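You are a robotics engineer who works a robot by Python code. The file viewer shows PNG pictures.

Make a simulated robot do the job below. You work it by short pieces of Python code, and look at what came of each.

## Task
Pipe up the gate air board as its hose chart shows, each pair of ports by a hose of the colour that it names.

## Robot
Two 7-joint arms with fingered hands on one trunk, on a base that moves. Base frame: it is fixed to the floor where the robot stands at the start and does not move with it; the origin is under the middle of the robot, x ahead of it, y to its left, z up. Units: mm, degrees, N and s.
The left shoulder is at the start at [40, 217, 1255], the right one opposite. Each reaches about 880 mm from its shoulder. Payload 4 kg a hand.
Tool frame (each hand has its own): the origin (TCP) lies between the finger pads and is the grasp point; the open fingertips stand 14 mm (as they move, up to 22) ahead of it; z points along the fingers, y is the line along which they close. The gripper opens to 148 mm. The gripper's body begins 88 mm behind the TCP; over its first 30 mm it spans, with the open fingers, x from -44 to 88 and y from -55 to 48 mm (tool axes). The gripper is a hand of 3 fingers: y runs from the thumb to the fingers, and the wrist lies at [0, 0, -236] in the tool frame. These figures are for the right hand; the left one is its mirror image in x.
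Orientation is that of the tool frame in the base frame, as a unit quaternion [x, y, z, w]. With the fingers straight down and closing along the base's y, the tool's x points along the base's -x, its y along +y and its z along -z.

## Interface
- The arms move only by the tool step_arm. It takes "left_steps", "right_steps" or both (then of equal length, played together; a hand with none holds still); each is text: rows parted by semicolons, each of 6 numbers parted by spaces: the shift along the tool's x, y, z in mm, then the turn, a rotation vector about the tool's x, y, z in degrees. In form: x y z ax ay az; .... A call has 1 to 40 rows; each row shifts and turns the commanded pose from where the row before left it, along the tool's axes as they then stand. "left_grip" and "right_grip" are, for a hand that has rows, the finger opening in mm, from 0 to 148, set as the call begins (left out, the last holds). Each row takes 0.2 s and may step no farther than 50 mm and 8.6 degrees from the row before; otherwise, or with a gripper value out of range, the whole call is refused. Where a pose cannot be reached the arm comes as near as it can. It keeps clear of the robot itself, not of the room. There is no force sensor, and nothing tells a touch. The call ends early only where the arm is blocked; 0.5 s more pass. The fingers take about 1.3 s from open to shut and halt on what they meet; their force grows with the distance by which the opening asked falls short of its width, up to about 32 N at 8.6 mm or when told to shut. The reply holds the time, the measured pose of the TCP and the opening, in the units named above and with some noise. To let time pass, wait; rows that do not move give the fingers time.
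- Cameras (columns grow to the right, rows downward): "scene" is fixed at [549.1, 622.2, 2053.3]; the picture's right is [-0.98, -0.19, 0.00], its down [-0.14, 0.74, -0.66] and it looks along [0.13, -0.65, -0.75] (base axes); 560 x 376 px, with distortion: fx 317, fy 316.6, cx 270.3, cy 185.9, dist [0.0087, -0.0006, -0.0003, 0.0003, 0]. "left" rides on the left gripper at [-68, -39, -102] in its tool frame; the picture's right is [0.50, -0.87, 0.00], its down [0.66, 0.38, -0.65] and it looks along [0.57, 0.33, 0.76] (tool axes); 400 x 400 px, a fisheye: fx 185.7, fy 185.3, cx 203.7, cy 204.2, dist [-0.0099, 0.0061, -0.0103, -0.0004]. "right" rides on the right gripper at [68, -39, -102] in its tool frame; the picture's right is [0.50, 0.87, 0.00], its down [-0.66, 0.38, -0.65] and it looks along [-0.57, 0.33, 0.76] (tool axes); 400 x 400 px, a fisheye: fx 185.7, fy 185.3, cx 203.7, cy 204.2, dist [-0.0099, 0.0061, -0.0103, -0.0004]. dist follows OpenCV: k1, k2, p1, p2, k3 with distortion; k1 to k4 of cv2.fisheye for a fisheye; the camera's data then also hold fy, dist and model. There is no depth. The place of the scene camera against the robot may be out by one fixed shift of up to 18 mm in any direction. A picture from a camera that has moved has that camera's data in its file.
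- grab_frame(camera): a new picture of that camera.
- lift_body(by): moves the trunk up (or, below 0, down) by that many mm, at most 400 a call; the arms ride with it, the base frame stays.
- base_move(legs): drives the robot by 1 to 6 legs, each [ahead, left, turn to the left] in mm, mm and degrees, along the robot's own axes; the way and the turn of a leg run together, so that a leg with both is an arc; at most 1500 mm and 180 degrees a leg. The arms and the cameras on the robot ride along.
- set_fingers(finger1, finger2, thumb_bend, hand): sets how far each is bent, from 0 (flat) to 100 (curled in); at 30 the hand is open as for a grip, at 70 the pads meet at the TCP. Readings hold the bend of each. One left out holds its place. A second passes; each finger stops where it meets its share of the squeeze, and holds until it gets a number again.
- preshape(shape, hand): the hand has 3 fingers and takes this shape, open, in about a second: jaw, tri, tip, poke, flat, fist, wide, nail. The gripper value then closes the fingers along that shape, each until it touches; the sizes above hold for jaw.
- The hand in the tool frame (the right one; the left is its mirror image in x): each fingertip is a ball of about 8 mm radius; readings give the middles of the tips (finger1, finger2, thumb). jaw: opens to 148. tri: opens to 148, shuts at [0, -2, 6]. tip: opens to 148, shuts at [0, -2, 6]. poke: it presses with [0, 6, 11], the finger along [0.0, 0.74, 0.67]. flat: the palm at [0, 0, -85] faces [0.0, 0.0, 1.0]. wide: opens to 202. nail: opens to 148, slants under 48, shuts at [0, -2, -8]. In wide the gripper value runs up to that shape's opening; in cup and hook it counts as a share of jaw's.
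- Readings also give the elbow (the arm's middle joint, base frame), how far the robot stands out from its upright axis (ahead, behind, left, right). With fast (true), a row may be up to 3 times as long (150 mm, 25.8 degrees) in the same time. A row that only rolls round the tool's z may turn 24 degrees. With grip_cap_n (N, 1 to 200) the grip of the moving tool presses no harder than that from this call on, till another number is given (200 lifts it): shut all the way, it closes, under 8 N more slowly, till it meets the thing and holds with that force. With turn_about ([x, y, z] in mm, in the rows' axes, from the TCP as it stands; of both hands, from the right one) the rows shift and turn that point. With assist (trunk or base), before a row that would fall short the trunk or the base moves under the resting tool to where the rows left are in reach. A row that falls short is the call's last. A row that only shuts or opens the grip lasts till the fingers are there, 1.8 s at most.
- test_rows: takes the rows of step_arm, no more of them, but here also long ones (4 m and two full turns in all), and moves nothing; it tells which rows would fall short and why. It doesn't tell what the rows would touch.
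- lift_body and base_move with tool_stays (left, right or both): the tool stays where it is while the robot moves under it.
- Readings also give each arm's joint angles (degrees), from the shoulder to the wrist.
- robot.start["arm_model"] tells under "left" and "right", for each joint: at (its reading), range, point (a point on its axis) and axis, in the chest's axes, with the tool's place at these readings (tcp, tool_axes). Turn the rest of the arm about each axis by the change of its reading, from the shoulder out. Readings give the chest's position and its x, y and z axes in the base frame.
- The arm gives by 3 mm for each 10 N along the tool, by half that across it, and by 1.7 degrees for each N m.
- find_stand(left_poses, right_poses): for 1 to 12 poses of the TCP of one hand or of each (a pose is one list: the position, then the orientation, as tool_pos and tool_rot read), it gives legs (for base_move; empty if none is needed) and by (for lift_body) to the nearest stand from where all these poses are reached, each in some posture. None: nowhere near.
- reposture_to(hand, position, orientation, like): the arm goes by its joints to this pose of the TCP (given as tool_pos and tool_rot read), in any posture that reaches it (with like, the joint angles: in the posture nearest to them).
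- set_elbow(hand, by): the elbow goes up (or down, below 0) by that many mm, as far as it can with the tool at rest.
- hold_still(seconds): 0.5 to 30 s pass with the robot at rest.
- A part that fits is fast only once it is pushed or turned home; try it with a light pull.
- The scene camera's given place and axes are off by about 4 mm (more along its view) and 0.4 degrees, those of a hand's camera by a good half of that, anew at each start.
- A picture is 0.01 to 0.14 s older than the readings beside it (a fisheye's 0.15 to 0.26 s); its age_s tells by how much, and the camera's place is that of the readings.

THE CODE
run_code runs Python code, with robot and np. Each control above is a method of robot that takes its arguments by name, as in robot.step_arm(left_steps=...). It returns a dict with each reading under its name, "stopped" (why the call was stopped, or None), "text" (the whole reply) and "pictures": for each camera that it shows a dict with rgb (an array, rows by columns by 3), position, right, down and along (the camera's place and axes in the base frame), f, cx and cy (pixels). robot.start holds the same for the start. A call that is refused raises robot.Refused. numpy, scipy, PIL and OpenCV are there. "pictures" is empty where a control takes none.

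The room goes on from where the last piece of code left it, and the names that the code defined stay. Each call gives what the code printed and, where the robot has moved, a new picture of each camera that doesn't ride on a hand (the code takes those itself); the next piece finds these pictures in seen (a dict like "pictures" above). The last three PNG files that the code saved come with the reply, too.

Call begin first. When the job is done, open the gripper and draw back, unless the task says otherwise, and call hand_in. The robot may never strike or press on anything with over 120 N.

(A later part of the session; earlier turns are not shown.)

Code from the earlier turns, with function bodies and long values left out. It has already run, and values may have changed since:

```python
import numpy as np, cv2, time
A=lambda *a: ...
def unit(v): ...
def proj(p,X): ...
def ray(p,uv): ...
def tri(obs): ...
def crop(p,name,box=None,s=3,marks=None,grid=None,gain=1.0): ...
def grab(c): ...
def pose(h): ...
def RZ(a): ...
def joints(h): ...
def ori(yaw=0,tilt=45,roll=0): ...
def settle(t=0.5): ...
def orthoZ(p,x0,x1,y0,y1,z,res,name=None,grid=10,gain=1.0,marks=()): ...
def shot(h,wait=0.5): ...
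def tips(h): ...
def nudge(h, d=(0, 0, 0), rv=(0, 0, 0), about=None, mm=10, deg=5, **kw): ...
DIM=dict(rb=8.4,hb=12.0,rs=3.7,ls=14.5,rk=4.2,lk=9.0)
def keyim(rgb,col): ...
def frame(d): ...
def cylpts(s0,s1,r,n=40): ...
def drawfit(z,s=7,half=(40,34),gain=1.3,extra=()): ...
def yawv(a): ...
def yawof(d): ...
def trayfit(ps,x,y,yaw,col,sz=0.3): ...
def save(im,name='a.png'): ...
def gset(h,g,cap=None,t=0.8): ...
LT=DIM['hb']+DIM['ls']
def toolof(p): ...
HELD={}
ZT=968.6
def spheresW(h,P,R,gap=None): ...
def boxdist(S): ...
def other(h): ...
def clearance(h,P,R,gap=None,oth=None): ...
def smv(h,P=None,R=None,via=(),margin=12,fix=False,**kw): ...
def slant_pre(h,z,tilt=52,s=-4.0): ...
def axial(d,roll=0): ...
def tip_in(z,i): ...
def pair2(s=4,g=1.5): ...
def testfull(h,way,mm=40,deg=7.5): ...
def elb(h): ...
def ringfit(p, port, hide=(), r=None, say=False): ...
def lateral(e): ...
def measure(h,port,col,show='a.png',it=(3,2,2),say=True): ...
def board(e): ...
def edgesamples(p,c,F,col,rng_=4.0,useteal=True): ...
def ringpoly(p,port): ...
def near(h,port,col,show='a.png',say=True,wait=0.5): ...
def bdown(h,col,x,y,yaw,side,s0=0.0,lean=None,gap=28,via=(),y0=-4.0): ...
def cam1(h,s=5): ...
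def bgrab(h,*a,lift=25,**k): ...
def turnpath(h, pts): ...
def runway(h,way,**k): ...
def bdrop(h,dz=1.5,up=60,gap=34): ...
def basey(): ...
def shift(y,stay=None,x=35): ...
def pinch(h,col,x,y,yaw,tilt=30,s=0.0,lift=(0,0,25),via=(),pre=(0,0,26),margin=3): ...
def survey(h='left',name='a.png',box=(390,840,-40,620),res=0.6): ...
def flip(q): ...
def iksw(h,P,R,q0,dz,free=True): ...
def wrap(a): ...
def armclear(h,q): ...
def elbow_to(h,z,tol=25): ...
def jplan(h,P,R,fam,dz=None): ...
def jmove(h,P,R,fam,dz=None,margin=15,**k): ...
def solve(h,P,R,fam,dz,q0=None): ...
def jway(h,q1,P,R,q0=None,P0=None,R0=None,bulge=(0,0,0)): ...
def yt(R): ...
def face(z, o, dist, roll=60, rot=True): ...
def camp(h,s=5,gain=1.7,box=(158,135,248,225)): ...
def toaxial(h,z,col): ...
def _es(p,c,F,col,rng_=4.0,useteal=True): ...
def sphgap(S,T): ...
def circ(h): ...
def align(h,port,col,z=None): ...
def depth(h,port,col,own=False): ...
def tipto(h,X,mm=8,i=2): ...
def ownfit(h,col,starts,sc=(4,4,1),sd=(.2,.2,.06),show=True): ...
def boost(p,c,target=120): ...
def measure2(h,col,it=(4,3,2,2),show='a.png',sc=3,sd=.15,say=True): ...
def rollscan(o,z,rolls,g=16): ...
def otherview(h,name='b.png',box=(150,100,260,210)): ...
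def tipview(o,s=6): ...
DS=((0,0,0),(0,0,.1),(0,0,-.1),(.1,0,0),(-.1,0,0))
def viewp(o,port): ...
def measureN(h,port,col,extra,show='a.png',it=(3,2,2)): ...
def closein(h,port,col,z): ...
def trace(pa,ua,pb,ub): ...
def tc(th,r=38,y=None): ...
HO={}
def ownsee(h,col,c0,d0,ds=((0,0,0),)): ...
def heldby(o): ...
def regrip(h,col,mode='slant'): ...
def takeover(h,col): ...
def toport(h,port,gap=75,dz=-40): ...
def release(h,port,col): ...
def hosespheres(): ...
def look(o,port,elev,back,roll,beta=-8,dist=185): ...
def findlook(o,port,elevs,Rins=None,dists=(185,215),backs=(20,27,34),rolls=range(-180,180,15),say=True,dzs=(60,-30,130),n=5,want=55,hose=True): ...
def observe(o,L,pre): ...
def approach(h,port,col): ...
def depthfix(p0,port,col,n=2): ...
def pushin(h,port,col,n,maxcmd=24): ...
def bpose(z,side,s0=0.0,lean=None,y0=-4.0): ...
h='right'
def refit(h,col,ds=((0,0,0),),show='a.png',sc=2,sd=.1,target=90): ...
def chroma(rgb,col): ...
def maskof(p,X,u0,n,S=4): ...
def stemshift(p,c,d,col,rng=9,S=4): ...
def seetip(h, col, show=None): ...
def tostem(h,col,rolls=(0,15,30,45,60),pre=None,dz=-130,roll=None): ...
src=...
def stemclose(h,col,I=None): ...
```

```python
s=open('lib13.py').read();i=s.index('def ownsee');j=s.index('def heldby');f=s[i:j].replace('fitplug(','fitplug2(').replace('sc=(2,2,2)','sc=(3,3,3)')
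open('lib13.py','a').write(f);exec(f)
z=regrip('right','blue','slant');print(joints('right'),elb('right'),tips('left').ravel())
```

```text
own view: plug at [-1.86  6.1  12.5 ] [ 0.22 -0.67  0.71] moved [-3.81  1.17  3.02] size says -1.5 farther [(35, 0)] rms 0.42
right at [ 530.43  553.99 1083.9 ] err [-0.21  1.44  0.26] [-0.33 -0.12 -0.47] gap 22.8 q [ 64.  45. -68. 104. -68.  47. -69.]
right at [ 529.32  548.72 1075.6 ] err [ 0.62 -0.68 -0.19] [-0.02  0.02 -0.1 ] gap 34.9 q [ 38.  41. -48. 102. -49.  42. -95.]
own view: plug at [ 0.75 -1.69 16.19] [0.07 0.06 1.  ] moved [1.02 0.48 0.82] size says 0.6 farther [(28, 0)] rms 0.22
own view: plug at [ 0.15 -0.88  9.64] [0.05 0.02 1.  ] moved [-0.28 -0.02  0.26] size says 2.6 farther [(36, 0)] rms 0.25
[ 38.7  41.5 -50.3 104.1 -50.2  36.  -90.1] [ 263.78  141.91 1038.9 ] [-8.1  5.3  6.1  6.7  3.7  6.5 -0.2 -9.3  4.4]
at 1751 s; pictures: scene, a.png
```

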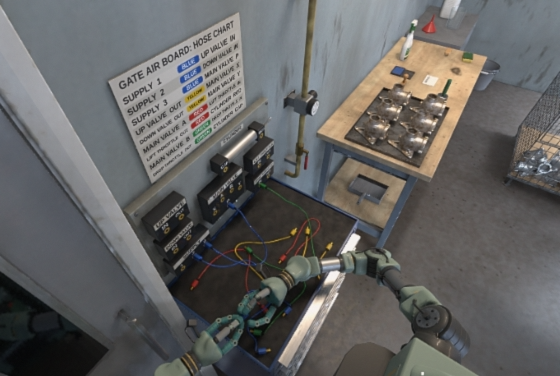

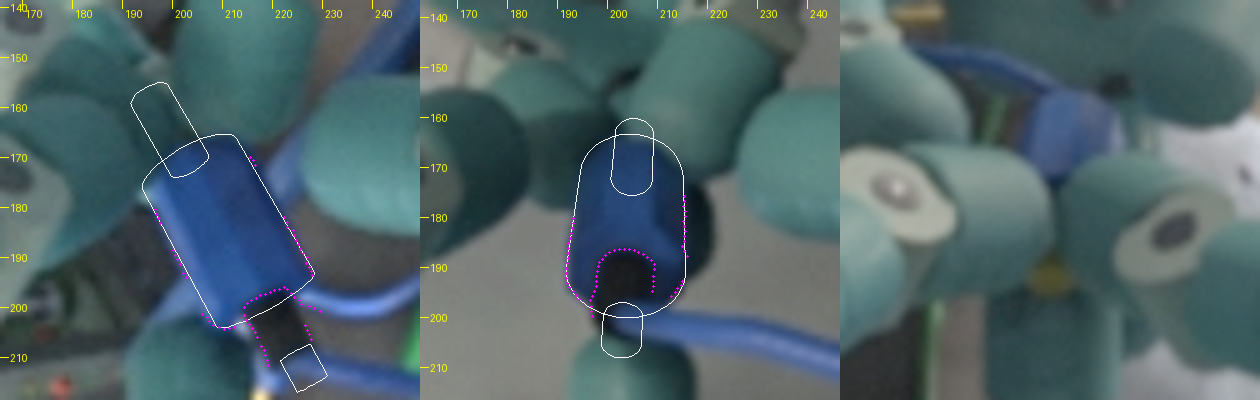

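```python
save(takeover('right','blue'))
smv('left',pose('left')[0]+A(-35,70,80),pose('left')[1])
nudge('right',(10,0,30),mm=15)
toport('right','S1')
crop(shot('right'),'b.png',None,s=2,gain=1.3)
Ls=findlook('left','S1',(45,60,75),n=8)
```

```text
closed [ 12.3   7.2   5.2 -10.9   5.6   4.8  -0.6 -13.8   6.4] radius 13.5 [ 1.17 -0.43]
left at [ 509.04  701.24 1168.9 ] err [-1.   -0.58  3.3 ] [0. 0. 0.] gap 30.7 q [  69.   52.  -66.   92.  -47.   78. -116.]
q [  80.   47. -107.  105.   33.   35. -157.] -> [  85.   15. -111.  107.   29. -113.  -33.] box [ 549.  556. 1106.] [ 674.  560. 1106.] hand clr {} arm clr {}
right at [ 672.64  560.79 1106.2 ] err [-1.48  0.89  0.33] [-0.15 -0.05  0.13] gap 12.9 q [ 55.  16. -71. 108.   4. -98. -77.]
elbow [ 365.36  290.83 1052.2 ]
(60, 27, -75, -8, 215) clr 33 hose 122 dz 60 [  98.   16.  -75.   72. -114.   76.   67.] m 39 [ 697.  534. 1244.] [-52.  45. -81.]
(60, 27, 60, -8, 215) clr 31 hose 141 dz 60 [ 101.   32.  -91.   90. -111.   76.  -65.] m 53 [ 654.  665. 1144.] [-44.  31.  60.]
(75, 27, -60, 3, 215) clr 31 hose 94 dz 60 [  98.   -5.  -64.   49. -151.  108.   51.] m 13 [ 714.  515. 1218.] [-21.  29. -55.]
(75, 27, -60, -8, 215) clr 40 hose 111 dz 60 [  98.    1.  -65.   57. -138.   97.   57.] m 24 [ 707.  500. 1237.] [-38.  35. -70.]
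(75, 27, -45, -8, 215) clr 36 hose 107 dz 60 [  98.    3.  -69.   63. -134.   97.   47.] m 26 [ 686.  500. 1226.] [-40.  34. -57.]
(60, 34, -75, -8, 215) clr 36 hose 119 dz 60 [  99.   18.  -78.   82. -123.   70.   87.] m 41 [ 693.  532. 1241.] [-43.  50. -80.]
(75, 27, -60, -8, 185) clr 26 hose 82 dz 60 [  98.    0.  -73.   53. -130.   89.   60.] m 23 [ 720.  494. 1211.] [-38.  35. -70.]
(75, 34, -75, 3, 215) clr 36 hose 96 dz 60 [  98.   -1.  -68.   56. -150.  103.   78.] m 14 [ 723.  521. 1224.] [-16.  35. -72.]
at 1770 s; pictures: scene, a.png, b.png
```

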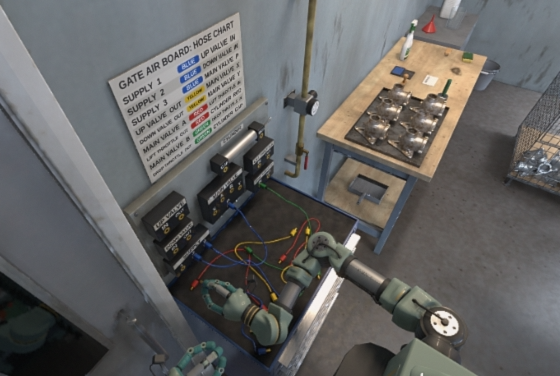

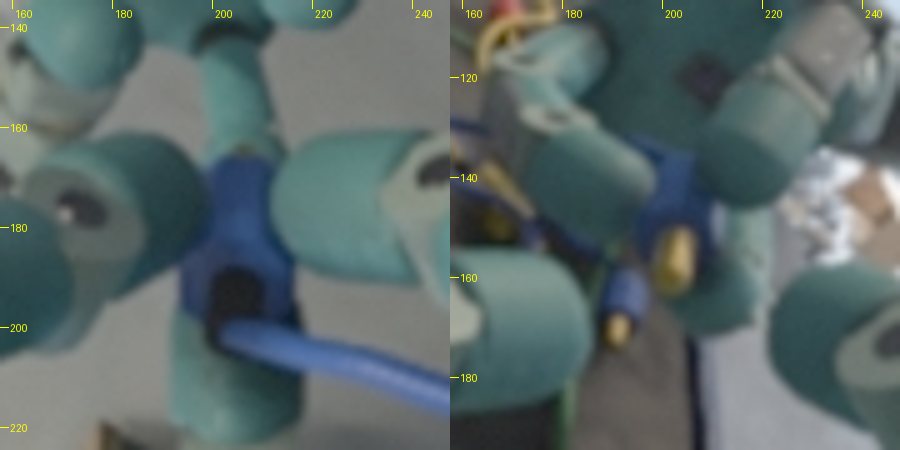

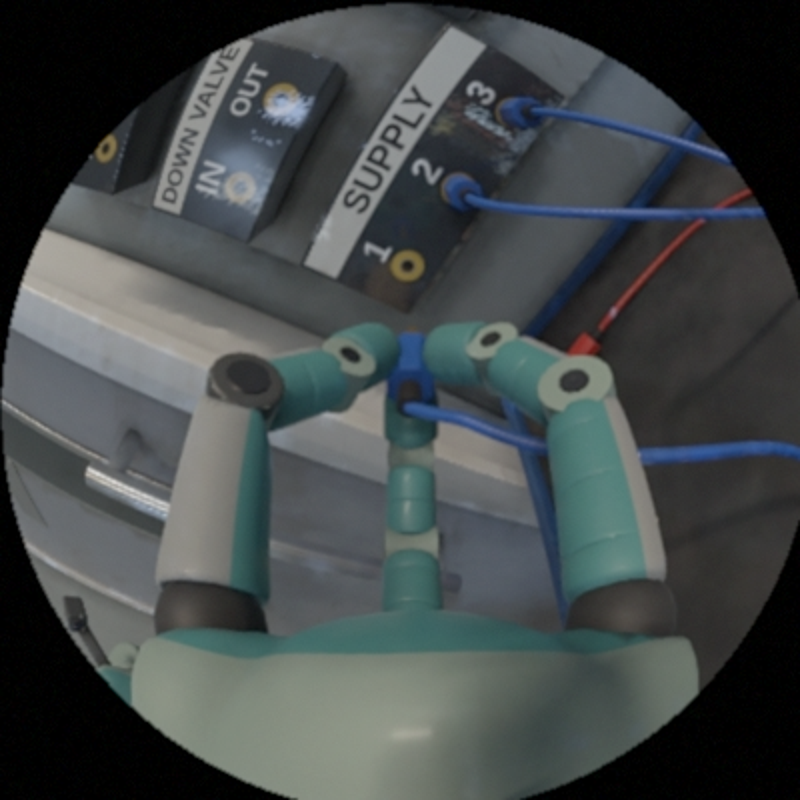

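```python
observe('left',Ls[1],A(540,680,1180))
z=approach('right','S1','blue')
n=closein('right','S1','blue',z)
```

```text
q [  69.   52.  -66.   92.  -47.   78. -116.] -> [ 101.   42.  -80.  116. -119.   90.  -53.] box [ 513.  680. 1171.] [ 540.  698. 1180.] hand clr {} arm clr {}
left at [ 540.55  681.16 1175.3 ] err [ 0.55  1.16 -4.7 ] [-0.21 -0.02  0.1 ] gap 30.7 q [ 111.   43.  -93.  117. -111.   78.  -48.]
elbow [ 343.41 1030.47 1354.  ]
left at [ 654.07  667.12 1142.9 ] err [-0.12  2.4  -0.94] [0.22 0.38 0.14] gap 30.7 q [ 104.   33.  -94.   91. -108.   74.  -64.]
right at [ 714.92  560.71 1106.4 ] err [-1.19  0.22  0.53] [-0.05 -0.02 -0.34] gap 12.8 q [  83.   16. -106.   99.   22. -102.  -42.]
tip-port [-33.94  -0.36  -0.8 ] d [ 1.   -0.   -0.04] [(19, 4), (18, 21)] rms 0.71 ring 72 72 held tip [ 0.31 -0.16 32.2 ] [0.01 0.01 1.  ] px [205.01 166.  ]
tip-port [-31.43  -0.59  -0.52] d [ 1.    0.03 -0.01] [(19, 0), (16, 21)] rms 0.70 ring 72 72 held tip [-0.15  0.13 32.46] [0.   0.02 1.  ] px [205.03 166.42]
near [-9.7  -1.16  1.27] own [-9.27 -0.97  1.16] ringn 37 60 [(7, 15)] miss [0.0, 0.0] tcp [-41.96  -1.67  -0.17]
near [-8.54  0.23 -0.39] own [-8.58  0.2  -0.37] ringn 40 59 [(10, 12)] miss [0.0, 0.0] tcp [-41.63   0.41  -0.67]
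near [-8.4   0.4  -0.36] own [-8.57  0.31 -0.31] ringn 40 60 [(9, 12)] miss [0.0, 0.0] tcp [-41.63   0.41  -0.57]
near [-4.51 -0.49 -0.54] own [-4.12 -0.35 -0.61] ringn 34 54 [(5, 6)] miss [0.1, 0.0] tcp [-36.41  -1.21  -1.27]
near [-1.64  0.36  0.18] own [-1.72  0.41  0.11] ringn 32 55 [(7, 0)] miss [0.1, 0.1] tcp [-35.     0.35  -0.17]
at 1785 s; pictures: scene, c.png, a.png
```

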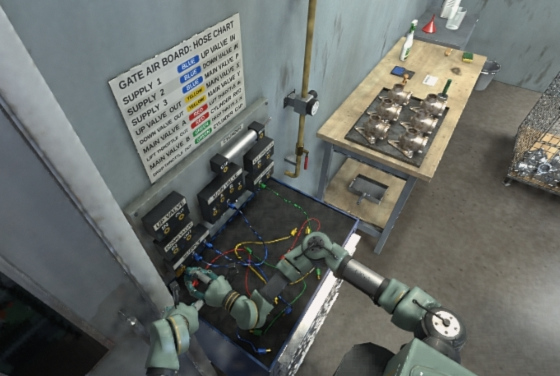

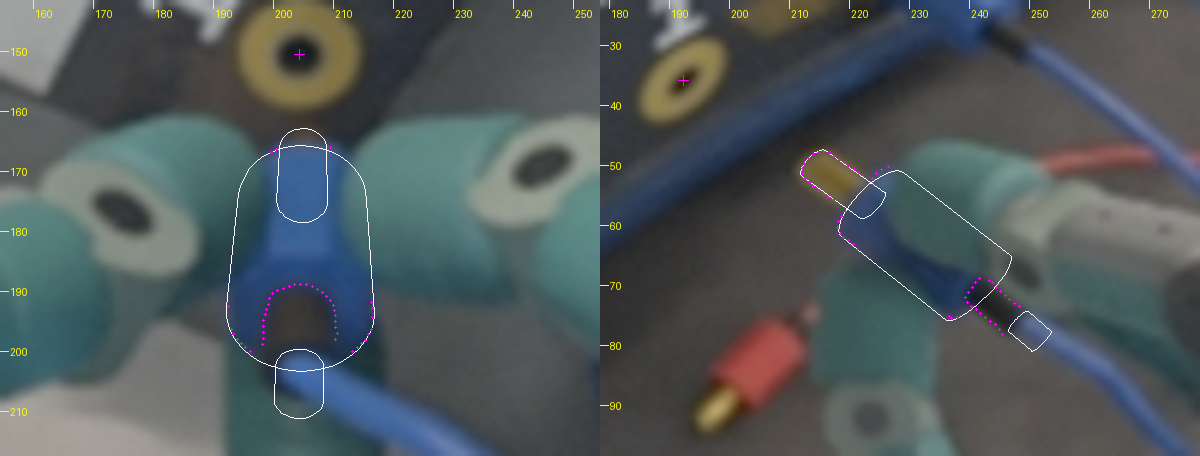

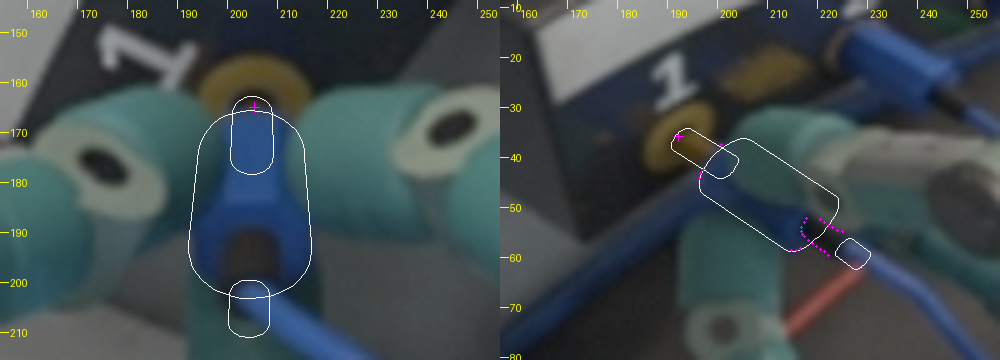

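```python
ok=pushin('right','S1','blue',n)
release('right','S1','blue')
pl=shot('left');pr=shot('right',0)
a=crop(pl,None,(160,10,320,150),s=4,grid=20,gain=1.5);b=crop(pr,None,(160,100,320,240),s=4,grid=20,gain=1.5)
save(np.hstack([np.array(a),np.array(b)]),'c.png')
```

```text
cmd 3.6 seen [ 2.35 -0.19  0.71] own 2.4
  cmd 6.6 seen [ 3.56 -0.32  0.28] own 3.6
  cmd 9.6 seen [ 6.46 -0.32  0.2 ] own 7.7
  cmd 12.6 seen [ 7.72 -0.18  0.17] own 8.6
  cmd 15.6 seen [ 8.48 -0.22  0.42] own 9.4
  cmd 17.6 seen [12.72  0.16 -0.67] own 13.6
  cmd 19.6 seen [12.29 -0.09 -0.43] own 13.8
  cmd 10.7 seen [12.04 -0.56 -0.51] own 12.3
  cmd 20.6 seen [12.59  0.21 -0.47] own 14.0
HELD THE PULL
seated S1 depth/lateral [13.53  0.6  -1.17] [ 1.    0.01 -0.  ] [(43, 0), (39, 0)] rms 0.39 single view 13.3
at 1811 s; pictures: scene, a.png, b.png, c.png
```

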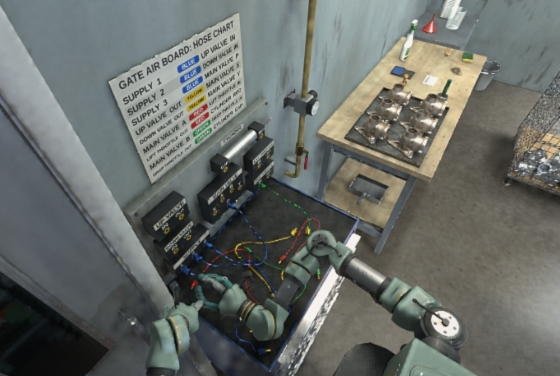

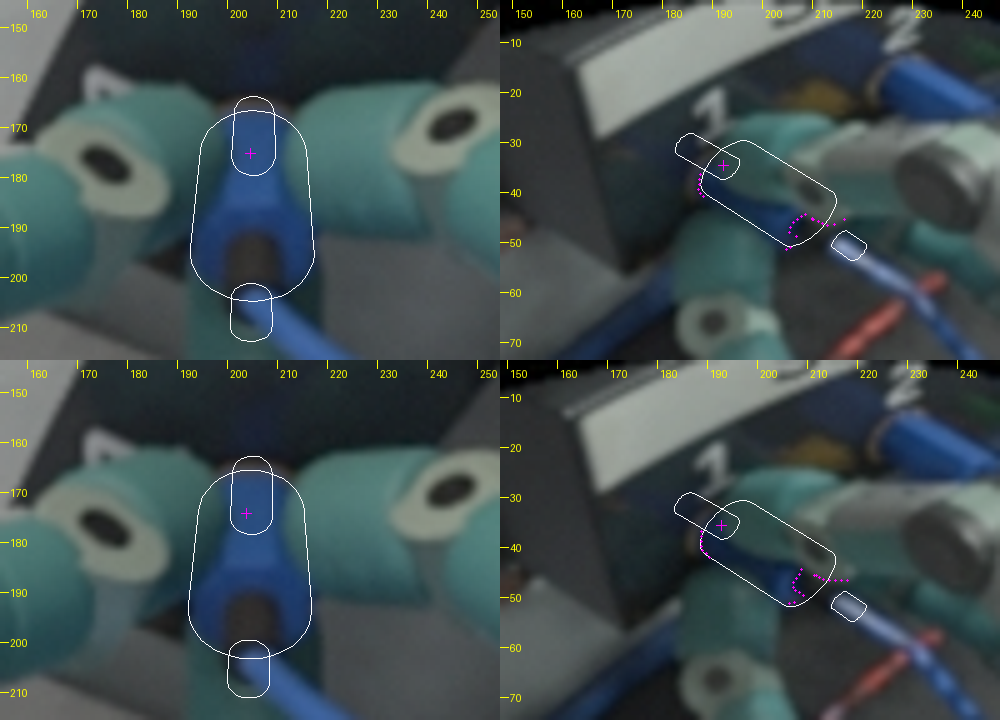

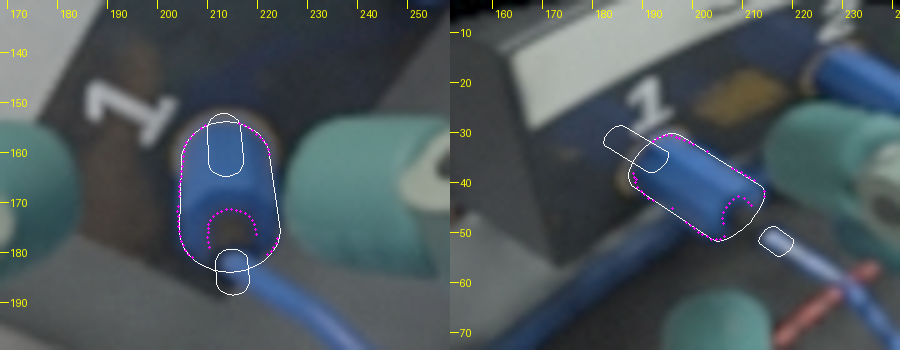

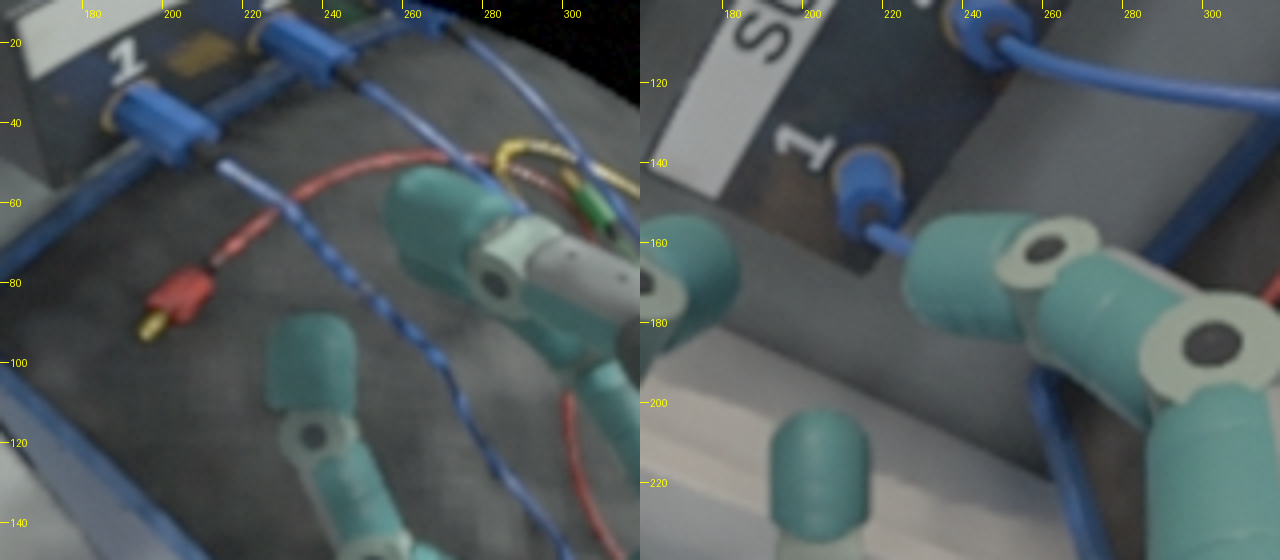

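```python
OPT['nohose']=False
smv('left',A(540,720,1200),pose('left')[1])
smv('right',A(600,380,1260),ori(5,80),via=[(A(660,550,1190),ori(1,86))])
gset('right',44,cap=12,t=0.5)
jmove('right',A(500,470,1150),ori(85,35),1,-40)
gset('right',148,t=0.5)
p1=survey('right');crop(p1,'b.png',None,s=2,grid=20,gain=1.3)
```

```text
left at [ 537.07  719.08 1203.4 ] err [-2.93 -0.92  3.4 ] [-0.02 -0.1   0.13] gap 30.7 q [ 114.   48.  -91.  116. -107.   82.  -55.]
right at [ 600.55  380.8  1259.3 ] err [ 0.55  0.8  -0.7 ] [-0.19  0.12  0.01] gap 34.3 q [100.  54. -92. 138.  46. -93. -64.]
q [100.  54. -92. 138.  46. -94. -64.] -> [  78.   44.  -57.  109. -108.  101.  -52.] box [ 500.  384. 1150.] [ 594.  470. 1255.] hand clr {} arm clr {}
right at [ 499.74  469.78 1150.6 ] err [-0.26 -0.22  0.6 ] [-0.05 -0.14 -0.14] gap 44.0 q [ 128.   43. -129.  110.  -56.   51.  -59.]
elbow [ 303.49  132.12 1420.3 ]
at 1823 s; pictures: scene, a.png, b.png
```

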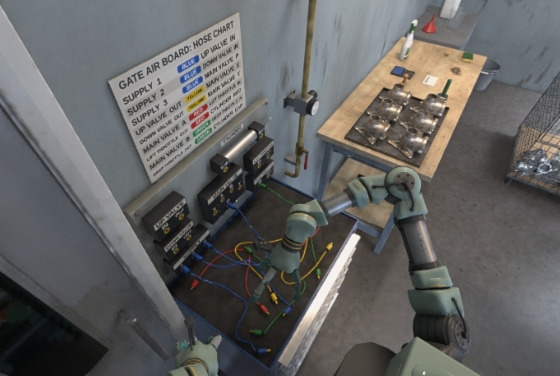

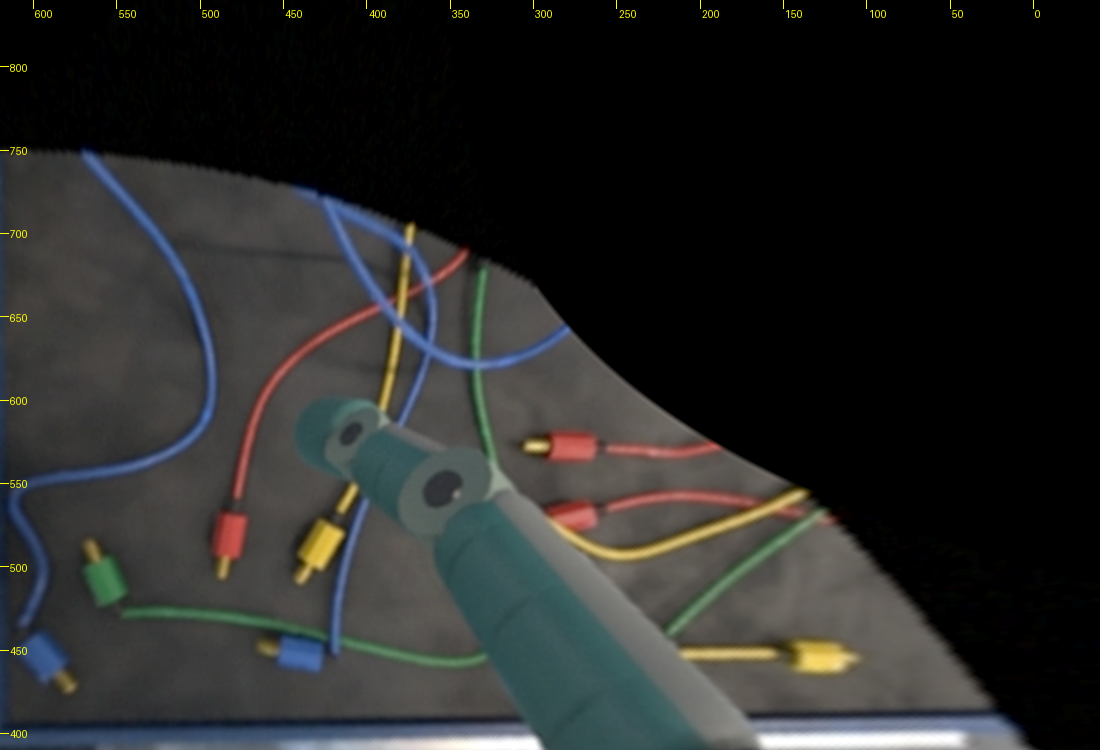

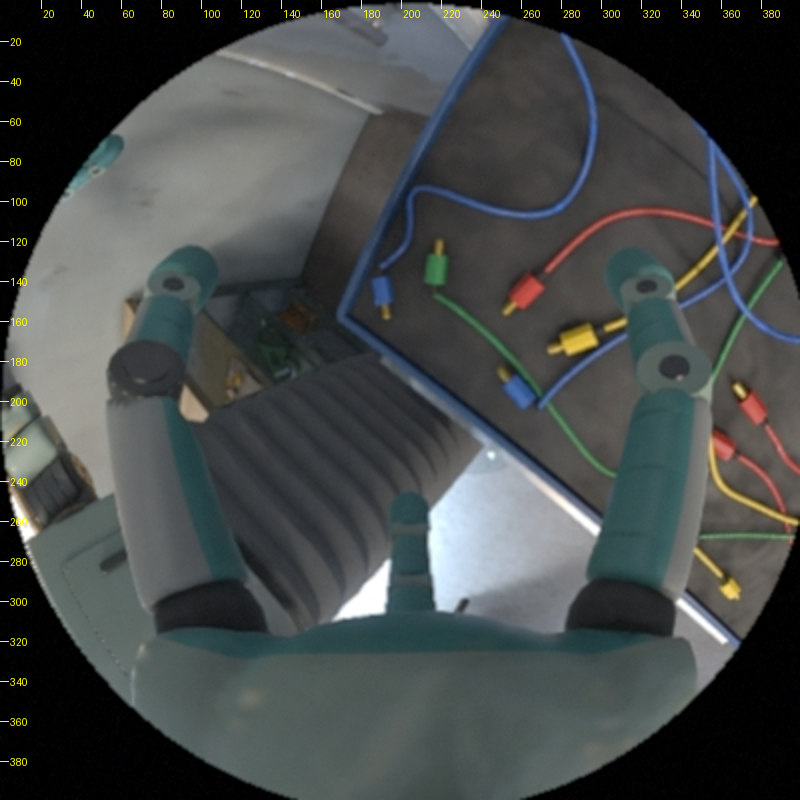

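```python
z=trayfit([p1],448,440,82,'blue');h='right'
for tilt in(52,47,42):
    for b in(0,8):
        zz=dict(c=z['c'],d=yawv(yawof(z['d'])+b));P,R=slant_pre(h,zz,tilt,-3);print(tilt,b,{k:round(float(v),1) for k,v in clearance(h,P,R,21).items() if v<25},solve(h,P,R,1,-70,joints(h))[:2])
```

```text
plug [449.82 440.36 968.6 ] yaw 79.3 [(19, 16)] rms 0.14
52 0 {'tray': -1.8, 'rimF': -3.7} (array([ 67.38,  64.73, -88.48, 118.41, -82.27,  39.47, -56.63]), np.float64(25.58737802949406))
52 8 {'tray': -1.8, 'rimF': -3.7} (array([ 69.03,  62.3 , -88.79, 112.79, -73.9 ,  47.78, -73.08]), np.float64(31.21440275979576))
47 0 {'tray': -1.4, 'rimF': 0.1} (array([ 68.  ,  63.3 , -86.18, 119.95, -92.65,  45.83, -48.15]), np.float64(24.053687401501534))
47 8 {'tray': -1.4, 'rimF': 0.1} (array([ 69.33,  61.15, -86.3 , 114.7 , -84.19,  52.35, -64.35]), np.float64(29.301814062926113))
42 0 {'tray': -1.0, 'rimF': 0.4} (array([  68.88,   61.43,  -84.38,  121.16, -100.76,   52.92,  -42.34]), np.float64(22.837463273403145))
42 8 {'tray': -1.0, 'rimF': 2.5} (array([ 69.89,  59.59, -84.34, 116.34, -93.  ,  57.88, -57.61]), np.float64(27.657005162075606))
at 1823 s; pictures: none, as the robot has not moved
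```

```python
import glob, inspect
fs=sorted(glob.glob('lib*.py'),key=lambda f:int(''.join(c for c in f if c.isdigit()) or 0))
import types
L=[]
for k,v in list(globals().items()):
    if isinstance(v,types.FunctionType) and v.__module__ in(None,'__main__',__name__,'builtins'):
        try: L.append(k+str(inspect.signature(v))+' @'+v.__code__.co_filename[-12:])
        except Exception as e: pass
print('\n'.join(L)[:7900])
```

```text
show(d, depth=0) @code1
A(*a) @<string>
unit(v) @<string>
camR(p) @<string>
Kof(p) @<string>
proj(p, X) @<string>
ray(p, uv) @<string>
tri(obs) @<string>
onplane(p, uv, P0, n) @<string>
onz(p, uv, z) @<string>
grab(c) @<string>
crop(p, name, box=None, s=3, marks=None, grid=None, gain=1.0) @<string>
ortho(p, O, ex, ey, w, h, res) @<string>
upd(r) @<string>
pose(h) @<string>
rowstr(rows) @<string>
grip(h, g, n=1, **kw) @<string>
toW(p) @<string>
toB(P, R) @<string>
sync(h) @<string>
mkrows(P0, R0, way, mm=40, deg=7.5) @<string>
err(h) @<string>
path(h, way, mm=40, deg=7.5, g=None, quiet=False, **kw) @<string>
go(h, P=None, R=None, **kw) @<string>
rel(h, d, **kw) @<string>
test(h, way) @<string>
RZ(a) @<string>
RY(a) @<string>
RX(a) @<string>
fk(h, q) @<string>
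joints(h) @<string>
ori(yaw=0, tilt=45, roll=0) @code10
settle(t=0.5) @code12
mv(h, P=None, R=None, via=(), fix=True, **kw) @code13
toT(p) @code13
orthoZ(p, x0, x1, y0, y1, z, res, name=None, grid=10, gain=1.0, marks=()) @code15
ring(p, X, rad=14, res=0.25, search=7) @<string>
ik(h, P, R, q0, w=0.02, qref=None) @<string>
offaxis(p, X) @code19
portobs(p, thr=0.8, search=8, maxd=450) @code19
adj(p, m, mode, d=None) @code22
fn(h, port) @code49
oriL(yaw=0, tilt=45, roll=0) @code20
shot(h, wait=0.5) @code23
inT(p) @code23
tips(h) @<string>
tipsW(h) @<string>
nudge(h, d=(0, 0, 0), rv=(0, 0, 0), about=None, mm=10, deg=5, **kw) @<string>
avgpose(h, n=2) @<string>
fine(h, P, R, tol=0.6, it=4, say=True) @<string>
fingers(h, f1=None, f2=None, th=None) @<string>
both(w=0.5) @code30
pair(p, pl, s=5, X=None, g=1.25) @code30
keyim(rgb, col) @<string>
tealim(rgb) @<string>
frame(d) @<string>
cylpts(s0, s1, r, n=40) @<string>
parts(D=None) @code47
hulls(p, c, F) @<string>
edgesamples(p, c, F, col, rng_=4.0, useteal=True) @code84
fitplug(ps, c0, d0, col, sc=(5, 5, 5), sd=(0.3, 0.3, 0.3), it=(6, 4, 3, 2, 2), useteal=True, shift=0.0) @<string>
drawfit(z, s=7, half=(40, 34), gain=1.3, extra=()) @<string>
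yawv(a) @<string>
yawof(d) @<string>
trayfit(ps, x, y, yaw, col, sz=0.3) @<string>
save(im, name='a.png') @<string>
tc(th, r=38, y=None) @code174
descend(h, zmin, step=1.5, thr=0.45, which=(0, 1, 2)) @code34
strip(ps, box=(155, 135, 265, 245), s=4, name='a.png', gain=1.3) @code36
gset(h, g, cap=None, t=0.8) @<string>
setcap(h, cap) @<string>
slant_pre(h, z, tilt=52, s=-4.0) @code64
slant_down(h, z, col, tilt=52, s=-4.0) @code64
lookpose(h, X, off, roll, beta=0) @code60
axis_from(p, tip, uvh, d0) @code47
reg(p, near=None, skip=(), maxd=330, say=False) @<string>
toolof(p) @<string>
measure(h, port, col, show='a.png', it=(3, 2, 2), say=True) @code82
lineup(h, z, port, gap) @<string>
where(h, port) @code49
handspheres(h, gap=None) @<string>
spheresW(h, P, R, gap=None) @<string>
armspheres(h, q) @<string>
boxdist(S) @<string>
other(h) @<string>
clearance(h, P, R, gap=None, oth=None) @<string>
pathclear(h, way, gap=None) @<string>
smv(h, P=None, R=None, via=(), margin=12, fix=False, **kw) @<string>
press(h, zfloor, lag=1.6, step=1.2) @code62
slant_close(h) @code64
axial(d, roll=0) @code66
measure2(h, col, it=(4, 3, 2, 2), show='a.png', sc=3, sd=0.15, say=True) @<string>
swivel(h, P, R, q0, zs=(-220, -160, -100, -40, 20, 80)) @code68
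tip_in(z, i) @code71
pair2(s=4, g=1.5) @code73
testfull(h, way, mm=40, deg=7.5) @code77
elb(h) @code79
ringfit(p, port, hide=(), r=None, say=False) @<string>
lateral(e) @<string>
near(h, port, col, show='a.png', say=True, wait=0.5) @code84
board(e) @code83
_es(p, c, F, col, rng_=4.0, useteal=True) @<string>
ringpoly(p, port) @code84
bpose(z, side, s0=0.0, lean=None, y0=-4.0) @<string>
bdown(h, col, x, y, yaw, side, s0=0.0, lean=None, gap=28, via=(), y0=-4.0) @<string>
cam1(h, s=5) @<string>
bgrab(h, *a, lift=25, **k) @<string>
turnpath(h, pts) @<string>
runway(h, way, **k) @<string>
bdrop(h, dz=1.5, up=60, gap=34) @<string>
shift(y, stay=None, x=35) @code97
basey() @<string>
pinch(h, col, x, y, yaw, tilt=30, s=0.0, lift=(0, 0, 25), via=(), pre=(0, 0, 26), margin=3) @<string>
survey(h='left', name='a.png', box=(390, 840, -40, 620), res=0.6) @code116
flip(q) @code123
iksw(h, P, R, q0, dz, free=True) @code123
wrap(a) @<string>
solve(h, P, R, fam, dz, q0=None) @<string>
armclear(h, q) @<string>
jway(h, q1, P, R, q0=None, P0=None, R0=None, bulge=(0, 0, 0)) @<string>
elbow_to(h, z, tol=25) @<string>
jplan(h, P, R, fam, dz=None) @<string>
jmove(h, P, R, fam, dz=None, margin=15, **k) @<string>
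yt(R) @<string>
face(z, o, dist, roll=60, rot=True) @code130
camp(h, s=5, gain=1.7, box=(158, 135, 248, 225)) @code132
toaxial(h, z, col) @code134
takeover(h, col) @<string>
fn_(p, m, mode, d=None) @code22
sphgap(S, T) @<string>
findlook(o, port, elevs, Rins=None, dists=(185, 215), backs=(20, 27, 34), rolls=range(-180, 180, 15), say=True, dzs=(60, -30, 130), n=5, want=55, hose=True) @<string>
circ(h) @code138
align(h, port, col, z=None) @<string>
pushin(h, port, col, n, maxcmd=24) @<string>
release(h, port, col) @<string>
depth(h, port, col, own=False) @code144
tipto(h, X, mm=8, i=2) @code148
ownfit(h, col, starts, sc=(4, 4, 1), sd=(0.2, 0.2, 0.06), show=True) @code151
boost(p, c, target=120) @<string>
rollscan(o, z, rolls, g=16) @code156
otherview(h, name='b.png', box=(150, 100, 260, 210)) @code157
tipview(o, s=6) @code158
refit(h, col, ds=((0, 0, 0),), show='a.png', sc=2, sd=0.1, target=90) @<string>
viewp(o, port) @<string>
measureN(h, port, col, extra, show='a.png', it=(3, 2, 2)) @<string>
look(o, port, elev, back, roll, beta=-8, dist=185) @<string>
closein(h, port, col, z) @<string>
trace(pa, ua, pb, ub) @code173
tostem(h, col, rolls=(0, 15, 30, 45, 60), pre=None, dz=-130, roll=None) @<string>
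ownsee(h, col, c0, d0, ds=((0, 0, 0),)) @<string>
heldby(o) @<string>
regrip(h, col, mode='slant') @<string>
toport(h, port, gap=75, dz=-40) @<string>
hosespheres() @<string>
observe(o, L, pre) @<string>
approach(h, port, col) @<string>
depthfix(p0, port, col, n=2) @<string>
fitplug2(ps, c0, d0, col, sc=(5, 5, 5), sd=(0.3, 0.3, 0.3), it=(6, 4, 3, 2, 2), useteal=True, shift=0.0) @<string>
chroma(rgb, col) @<string>
maskof(p, X, u0, n, S=4) @<string>
stemshift(p, c, d, col, rng=9, S=4) @<string>
seetip(h, col, show=None) @<string>
stemclose(h, col, I=None) @<string>
at 1823 s; pictures: none, as the robot has not moved
```

```python
settle(0.5)
ps=grab('scene');pr=shot('right');pl=shot('left')
print(pose('right')[0],yt(pose('right')[1]),joints('right'),elb('right'))
print(pose('left')[0],yt(pose('left')[1]),joints('left'),elb('left'))
crop(ps,'a.png',s=2)
save(np.hstack([np.array(crop(pr,None,s=2,gain=1.2)),np.array(crop(pl,None,s=2,gain=1.2))]),'b.png')
orthoZ(pr,400,600,340,620,ZT,0.3,'c.png',grid=20,gain=1.2)
```

```text
[ 499.89  469.41 1150.2 ] [85. 35. -0.] [ 128.4   43.1 -128.8  110.4  -55.4   51.   -58.8] [ 301.05  134.01 1418.5 ]
[ 536.38  717.91 1203.3 ] [-44.  31.  60.] [ 113.    47.8  -91.6  116.4 -107.2   81.6  -54.8] [ 322.44 1050.84 1361.7 ]
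at 1824 s; pictures: scene, a.png, b.png, c.png
```

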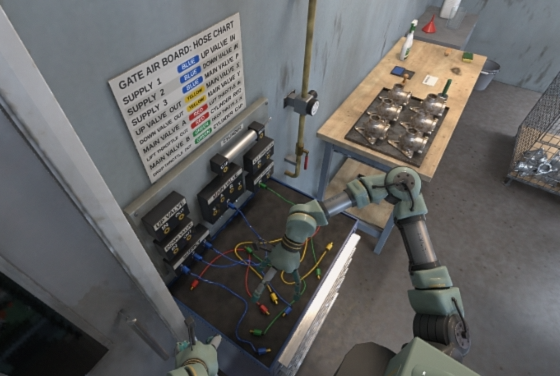

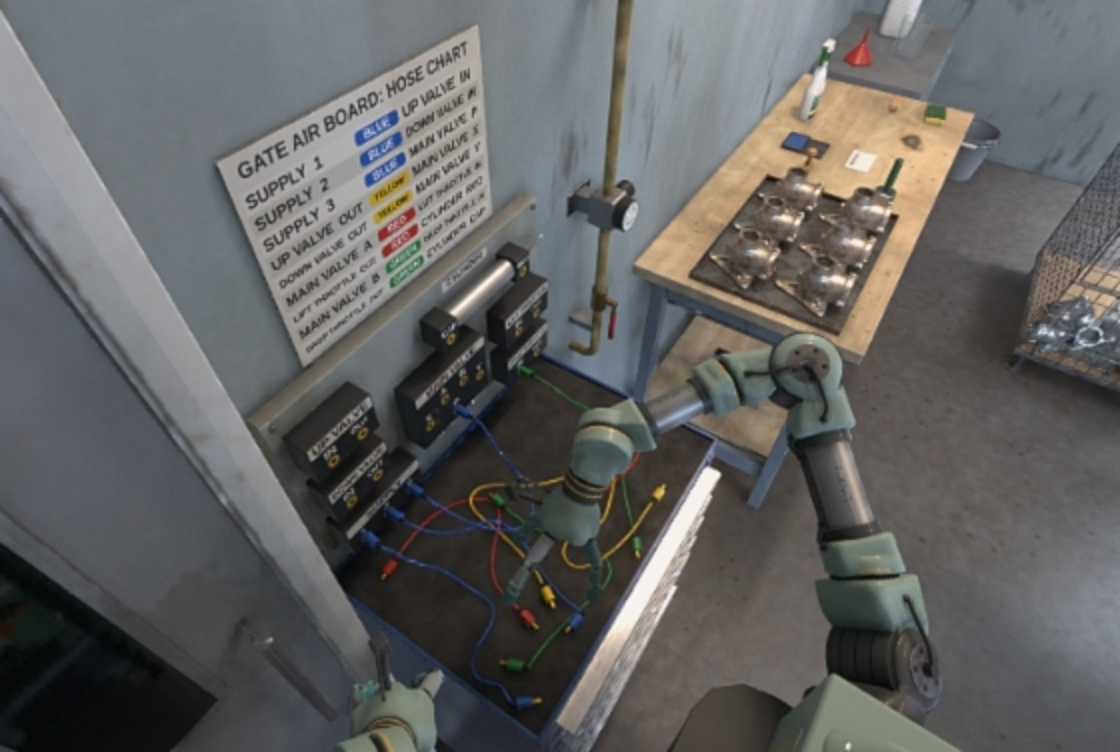

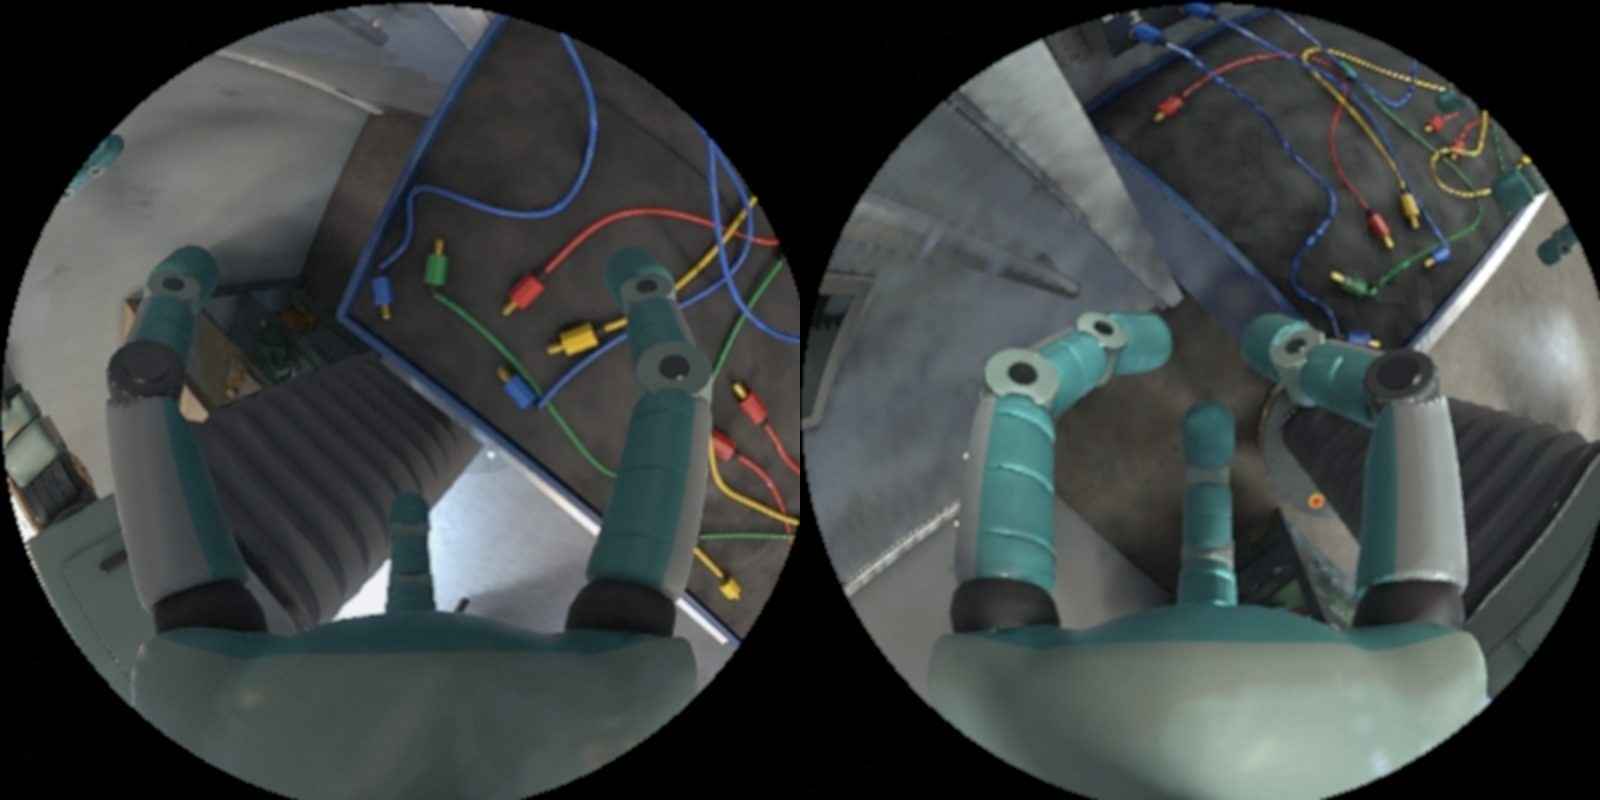

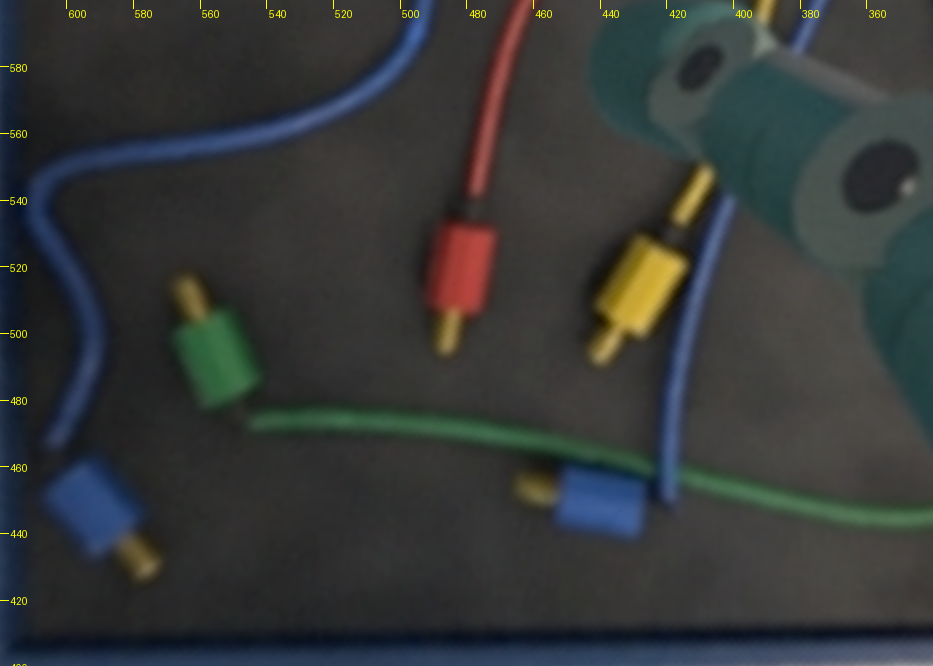

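```python
z=dict(c=A(449.8,440.4,ZT),d=yawv(79))
for t in(38,42,46,52):
    P,R=slant_pre('right',z,t,-3);print(t,P,R.inv().apply(z['c']-3*z['d']-P))
_sp=slant_pre
def slant_pre(h,z,tilt=52,s=-4.0):
    P,R=_sp(h,z,tilt,s);b=OPT.get('sbias',0);c=z['c']+s*z['d']
    return c+RZ(b).apply(P-c),RZ(b)*R
for t in(38,42,46):
  for b in(0,5,8):
    OPT['sbias']=b;P,R=slant_pre('right',z,t,-3);c=clearance('right',P,R,21);q,m,E=solve('right',P,R,1,-40,joints('right'))
    print(t,b,{k:round(v,1) for k,v in c.items() if v<25},q.round(),round(m),E,{k:round(v) for k,v in armclear('right',q).items() if v<60})
OPT['sbias']=0
```

```text
38 [449.65 439.63 978.85] [-0.    8.05  6.71]
42 [449.53 438.99 978.98] [0.   8.1  6.67]
46 [449.4  438.33 979.06] [-0.    8.15  6.63]
52 [449.21 437.35 979.1 ] [-0.    8.21  6.55]
38 0 {'tray': np.float64(-0.7), 'rimF': np.float64(0.6)} [  80.   60.  -97.  122. -102.   51.  -36.] 22 [ 273.37   67.47 1220.54] {}
38 5 {'tray': np.float64(-0.7), 'rimF': np.float64(1.6)} [ 80.  59. -96. 119. -97.  53. -46.] 25 [ 278.12   70.71 1220.54] {}
38 8 {'tray': np.float64(-0.7), 'rimF': np.float64(2.2)} [ 80.  58. -96. 118. -94.  55. -52.] 26 [ 281.46   73.06 1220.54] {}
42 0 {'tray': np.float64(-1.0), 'rimF': np.float64(0.3)} [ 80.  61. -99. 121. -96.  45. -40.] 23 [ 264.39   61.62 1220.54] {}
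42 5 {'tray': np.float64(-1.0), 'rimF': np.float64(1.3)} [ 80.  60. -98. 118. -90.  48. -51.] 26 [ 270.05   65.26 1220.54] {}
42 8 {'tray': np.float64(-1.0), 'rimF': np.float64(2.0)} [ 80.  60. -98. 117. -87.  50. -57.] 27 [ 273.97   67.87 1220.54] {}
46 0 {'tray': np.float64(-1.4), 'rimF': np.float64(0.1)} [  80.   63. -101.  120.  -89.   39.  -46.] 24 [ 256.71   56.91 1220.54] {}
46 5 {'tray': np.float64(-1.4), 'rimF': np.float64(0.8)} [  80.   62. -101.  117.  -82.   43.  -57.] 27 [ 263.29   60.93 1220.54] {}
46 8 {'tray': np.float64(-1.4), 'rimF': np.float64(0.8)} [  80.   61. -100.  115.  -79.   45.  -63.] 29 [ 267.78   63.79 1220.54] {}
at 1824 s; pictures: none, as the robot has not moved
```

```python
OPT['sbias']=6;OPT['nohose']=True
gset('right',44,cap=12,t=0.5)
elbow_to('right',1260)
jmove('right',A(470,430,1060),ori(85,42),1,-40)
elbow_to('right',1215)
z=pinch('right','blue',449.8,440.4,79,tilt=42,s=-3,lift=(6,0,25))
OPT['sbias']=0
```

```text
q [ 88.  48. -71. 110. -98.  89. -49.] -> [ 77.  60. -78. 116. -90.  68. -56.] box [ 470.  430. 1060.] [ 490.  455. 1120.] hand clr {} arm clr {}
right at [ 468.29  433.59 1060.7 ] err [-1.71  3.59  0.7 ] [ 0.1  -0.19  0.07] gap 44.4 q [ 71.  60. -69. 117. -95.  73. -54.]
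elbow [ 268.24   65.33 1200.6 ]
right at [ 449.43  436.68 1003.6 ] err [ 0.06 -2.33 -1.38] [-0.07 -0.1   0.13] gap 44.4 q [ 63.  60. -71. 120. -99.  66. -53.]
plug [449.61 438.37 968.7 ] yaw 79.7 [(51, 30)] rms 0.53
down [-0.29  1.44  0.07] [ 16.1   8.6   5.8 -14.6   8.4   6.3   0.3 -17.9   6.1]
closed [ 13.    4.6   6.4 -14.3   4.9   5.9   0.5 -11.5   5.1] [66.0, 66.0, 67.0]
held [ 13.5   3.9   6.4 -13.2   5.3   5.9  -0.2 -14.8   5.4] [1.57 5.61 6.38] [ 0.1  -0.74  0.67]
at 1853 s; pictures: scene, a.png
```

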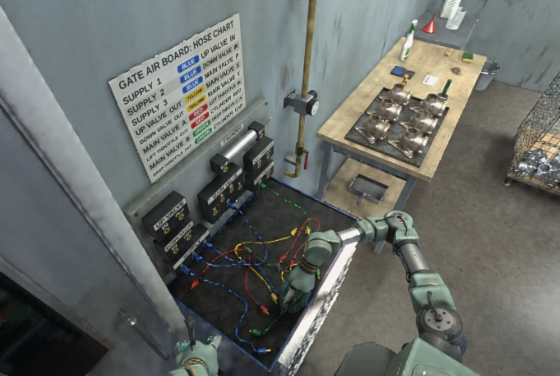

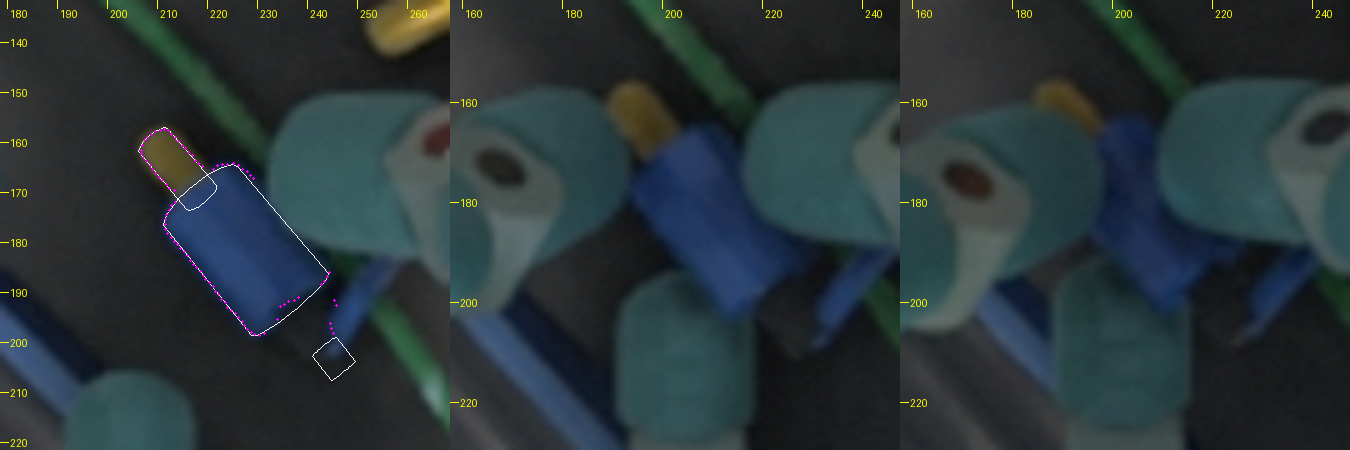

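```python
smv('right',A(500,510,1040),ori(86,46),via=[(A(470,460,1020),ori(85,42))],mm=20)
smv('right',A(550,545,1100),ori(88,52),mm=20)
elbow_to('right',1220)
p=shot('right');pl=shot('left')
save(np.hstack([np.array(crop(p,None,s=2,gain=1.3)),np.array(crop(pl,None,s=2,gain=1.3))]),'b.png')
print(tips('right').ravel())
c,d,z=ownsee('right','blue',pose('right')[0]+pose('right')[1].apply([0.5,5.5,10]),pose('right')[1].apply(unit([0.05,-.68,.73])),DS)
save(drawfit(z))
```

```text
right at [ 499.88  506.86 1040.2 ] err [-0.12 -3.14  0.2 ] [-0.06 -0.2   0.2 ] gap 8.1 q [ 68.  48. -70. 111. -99.  68. -50.]
right at [ 548.32  545.58 1099.7 ] err [-1.68  0.58 -0.3 ] [-0.36  0.1  -0.08] gap 8.1 q [ 73.  39. -66.  99. -92.  72. -57.]
[ 13.5   3.9   6.4 -13.2   5.3   5.9  -0.2 -14.8   5.4]
own view: plug at [-0.38  2.47 10.62] [ 0.07 -0.73  0.68] moved [-0.83  2.14  1.83] size says -1.5 farther [(18, 24)] rms 0.38
at 1859 s; pictures: scene, b.png, a.png
```

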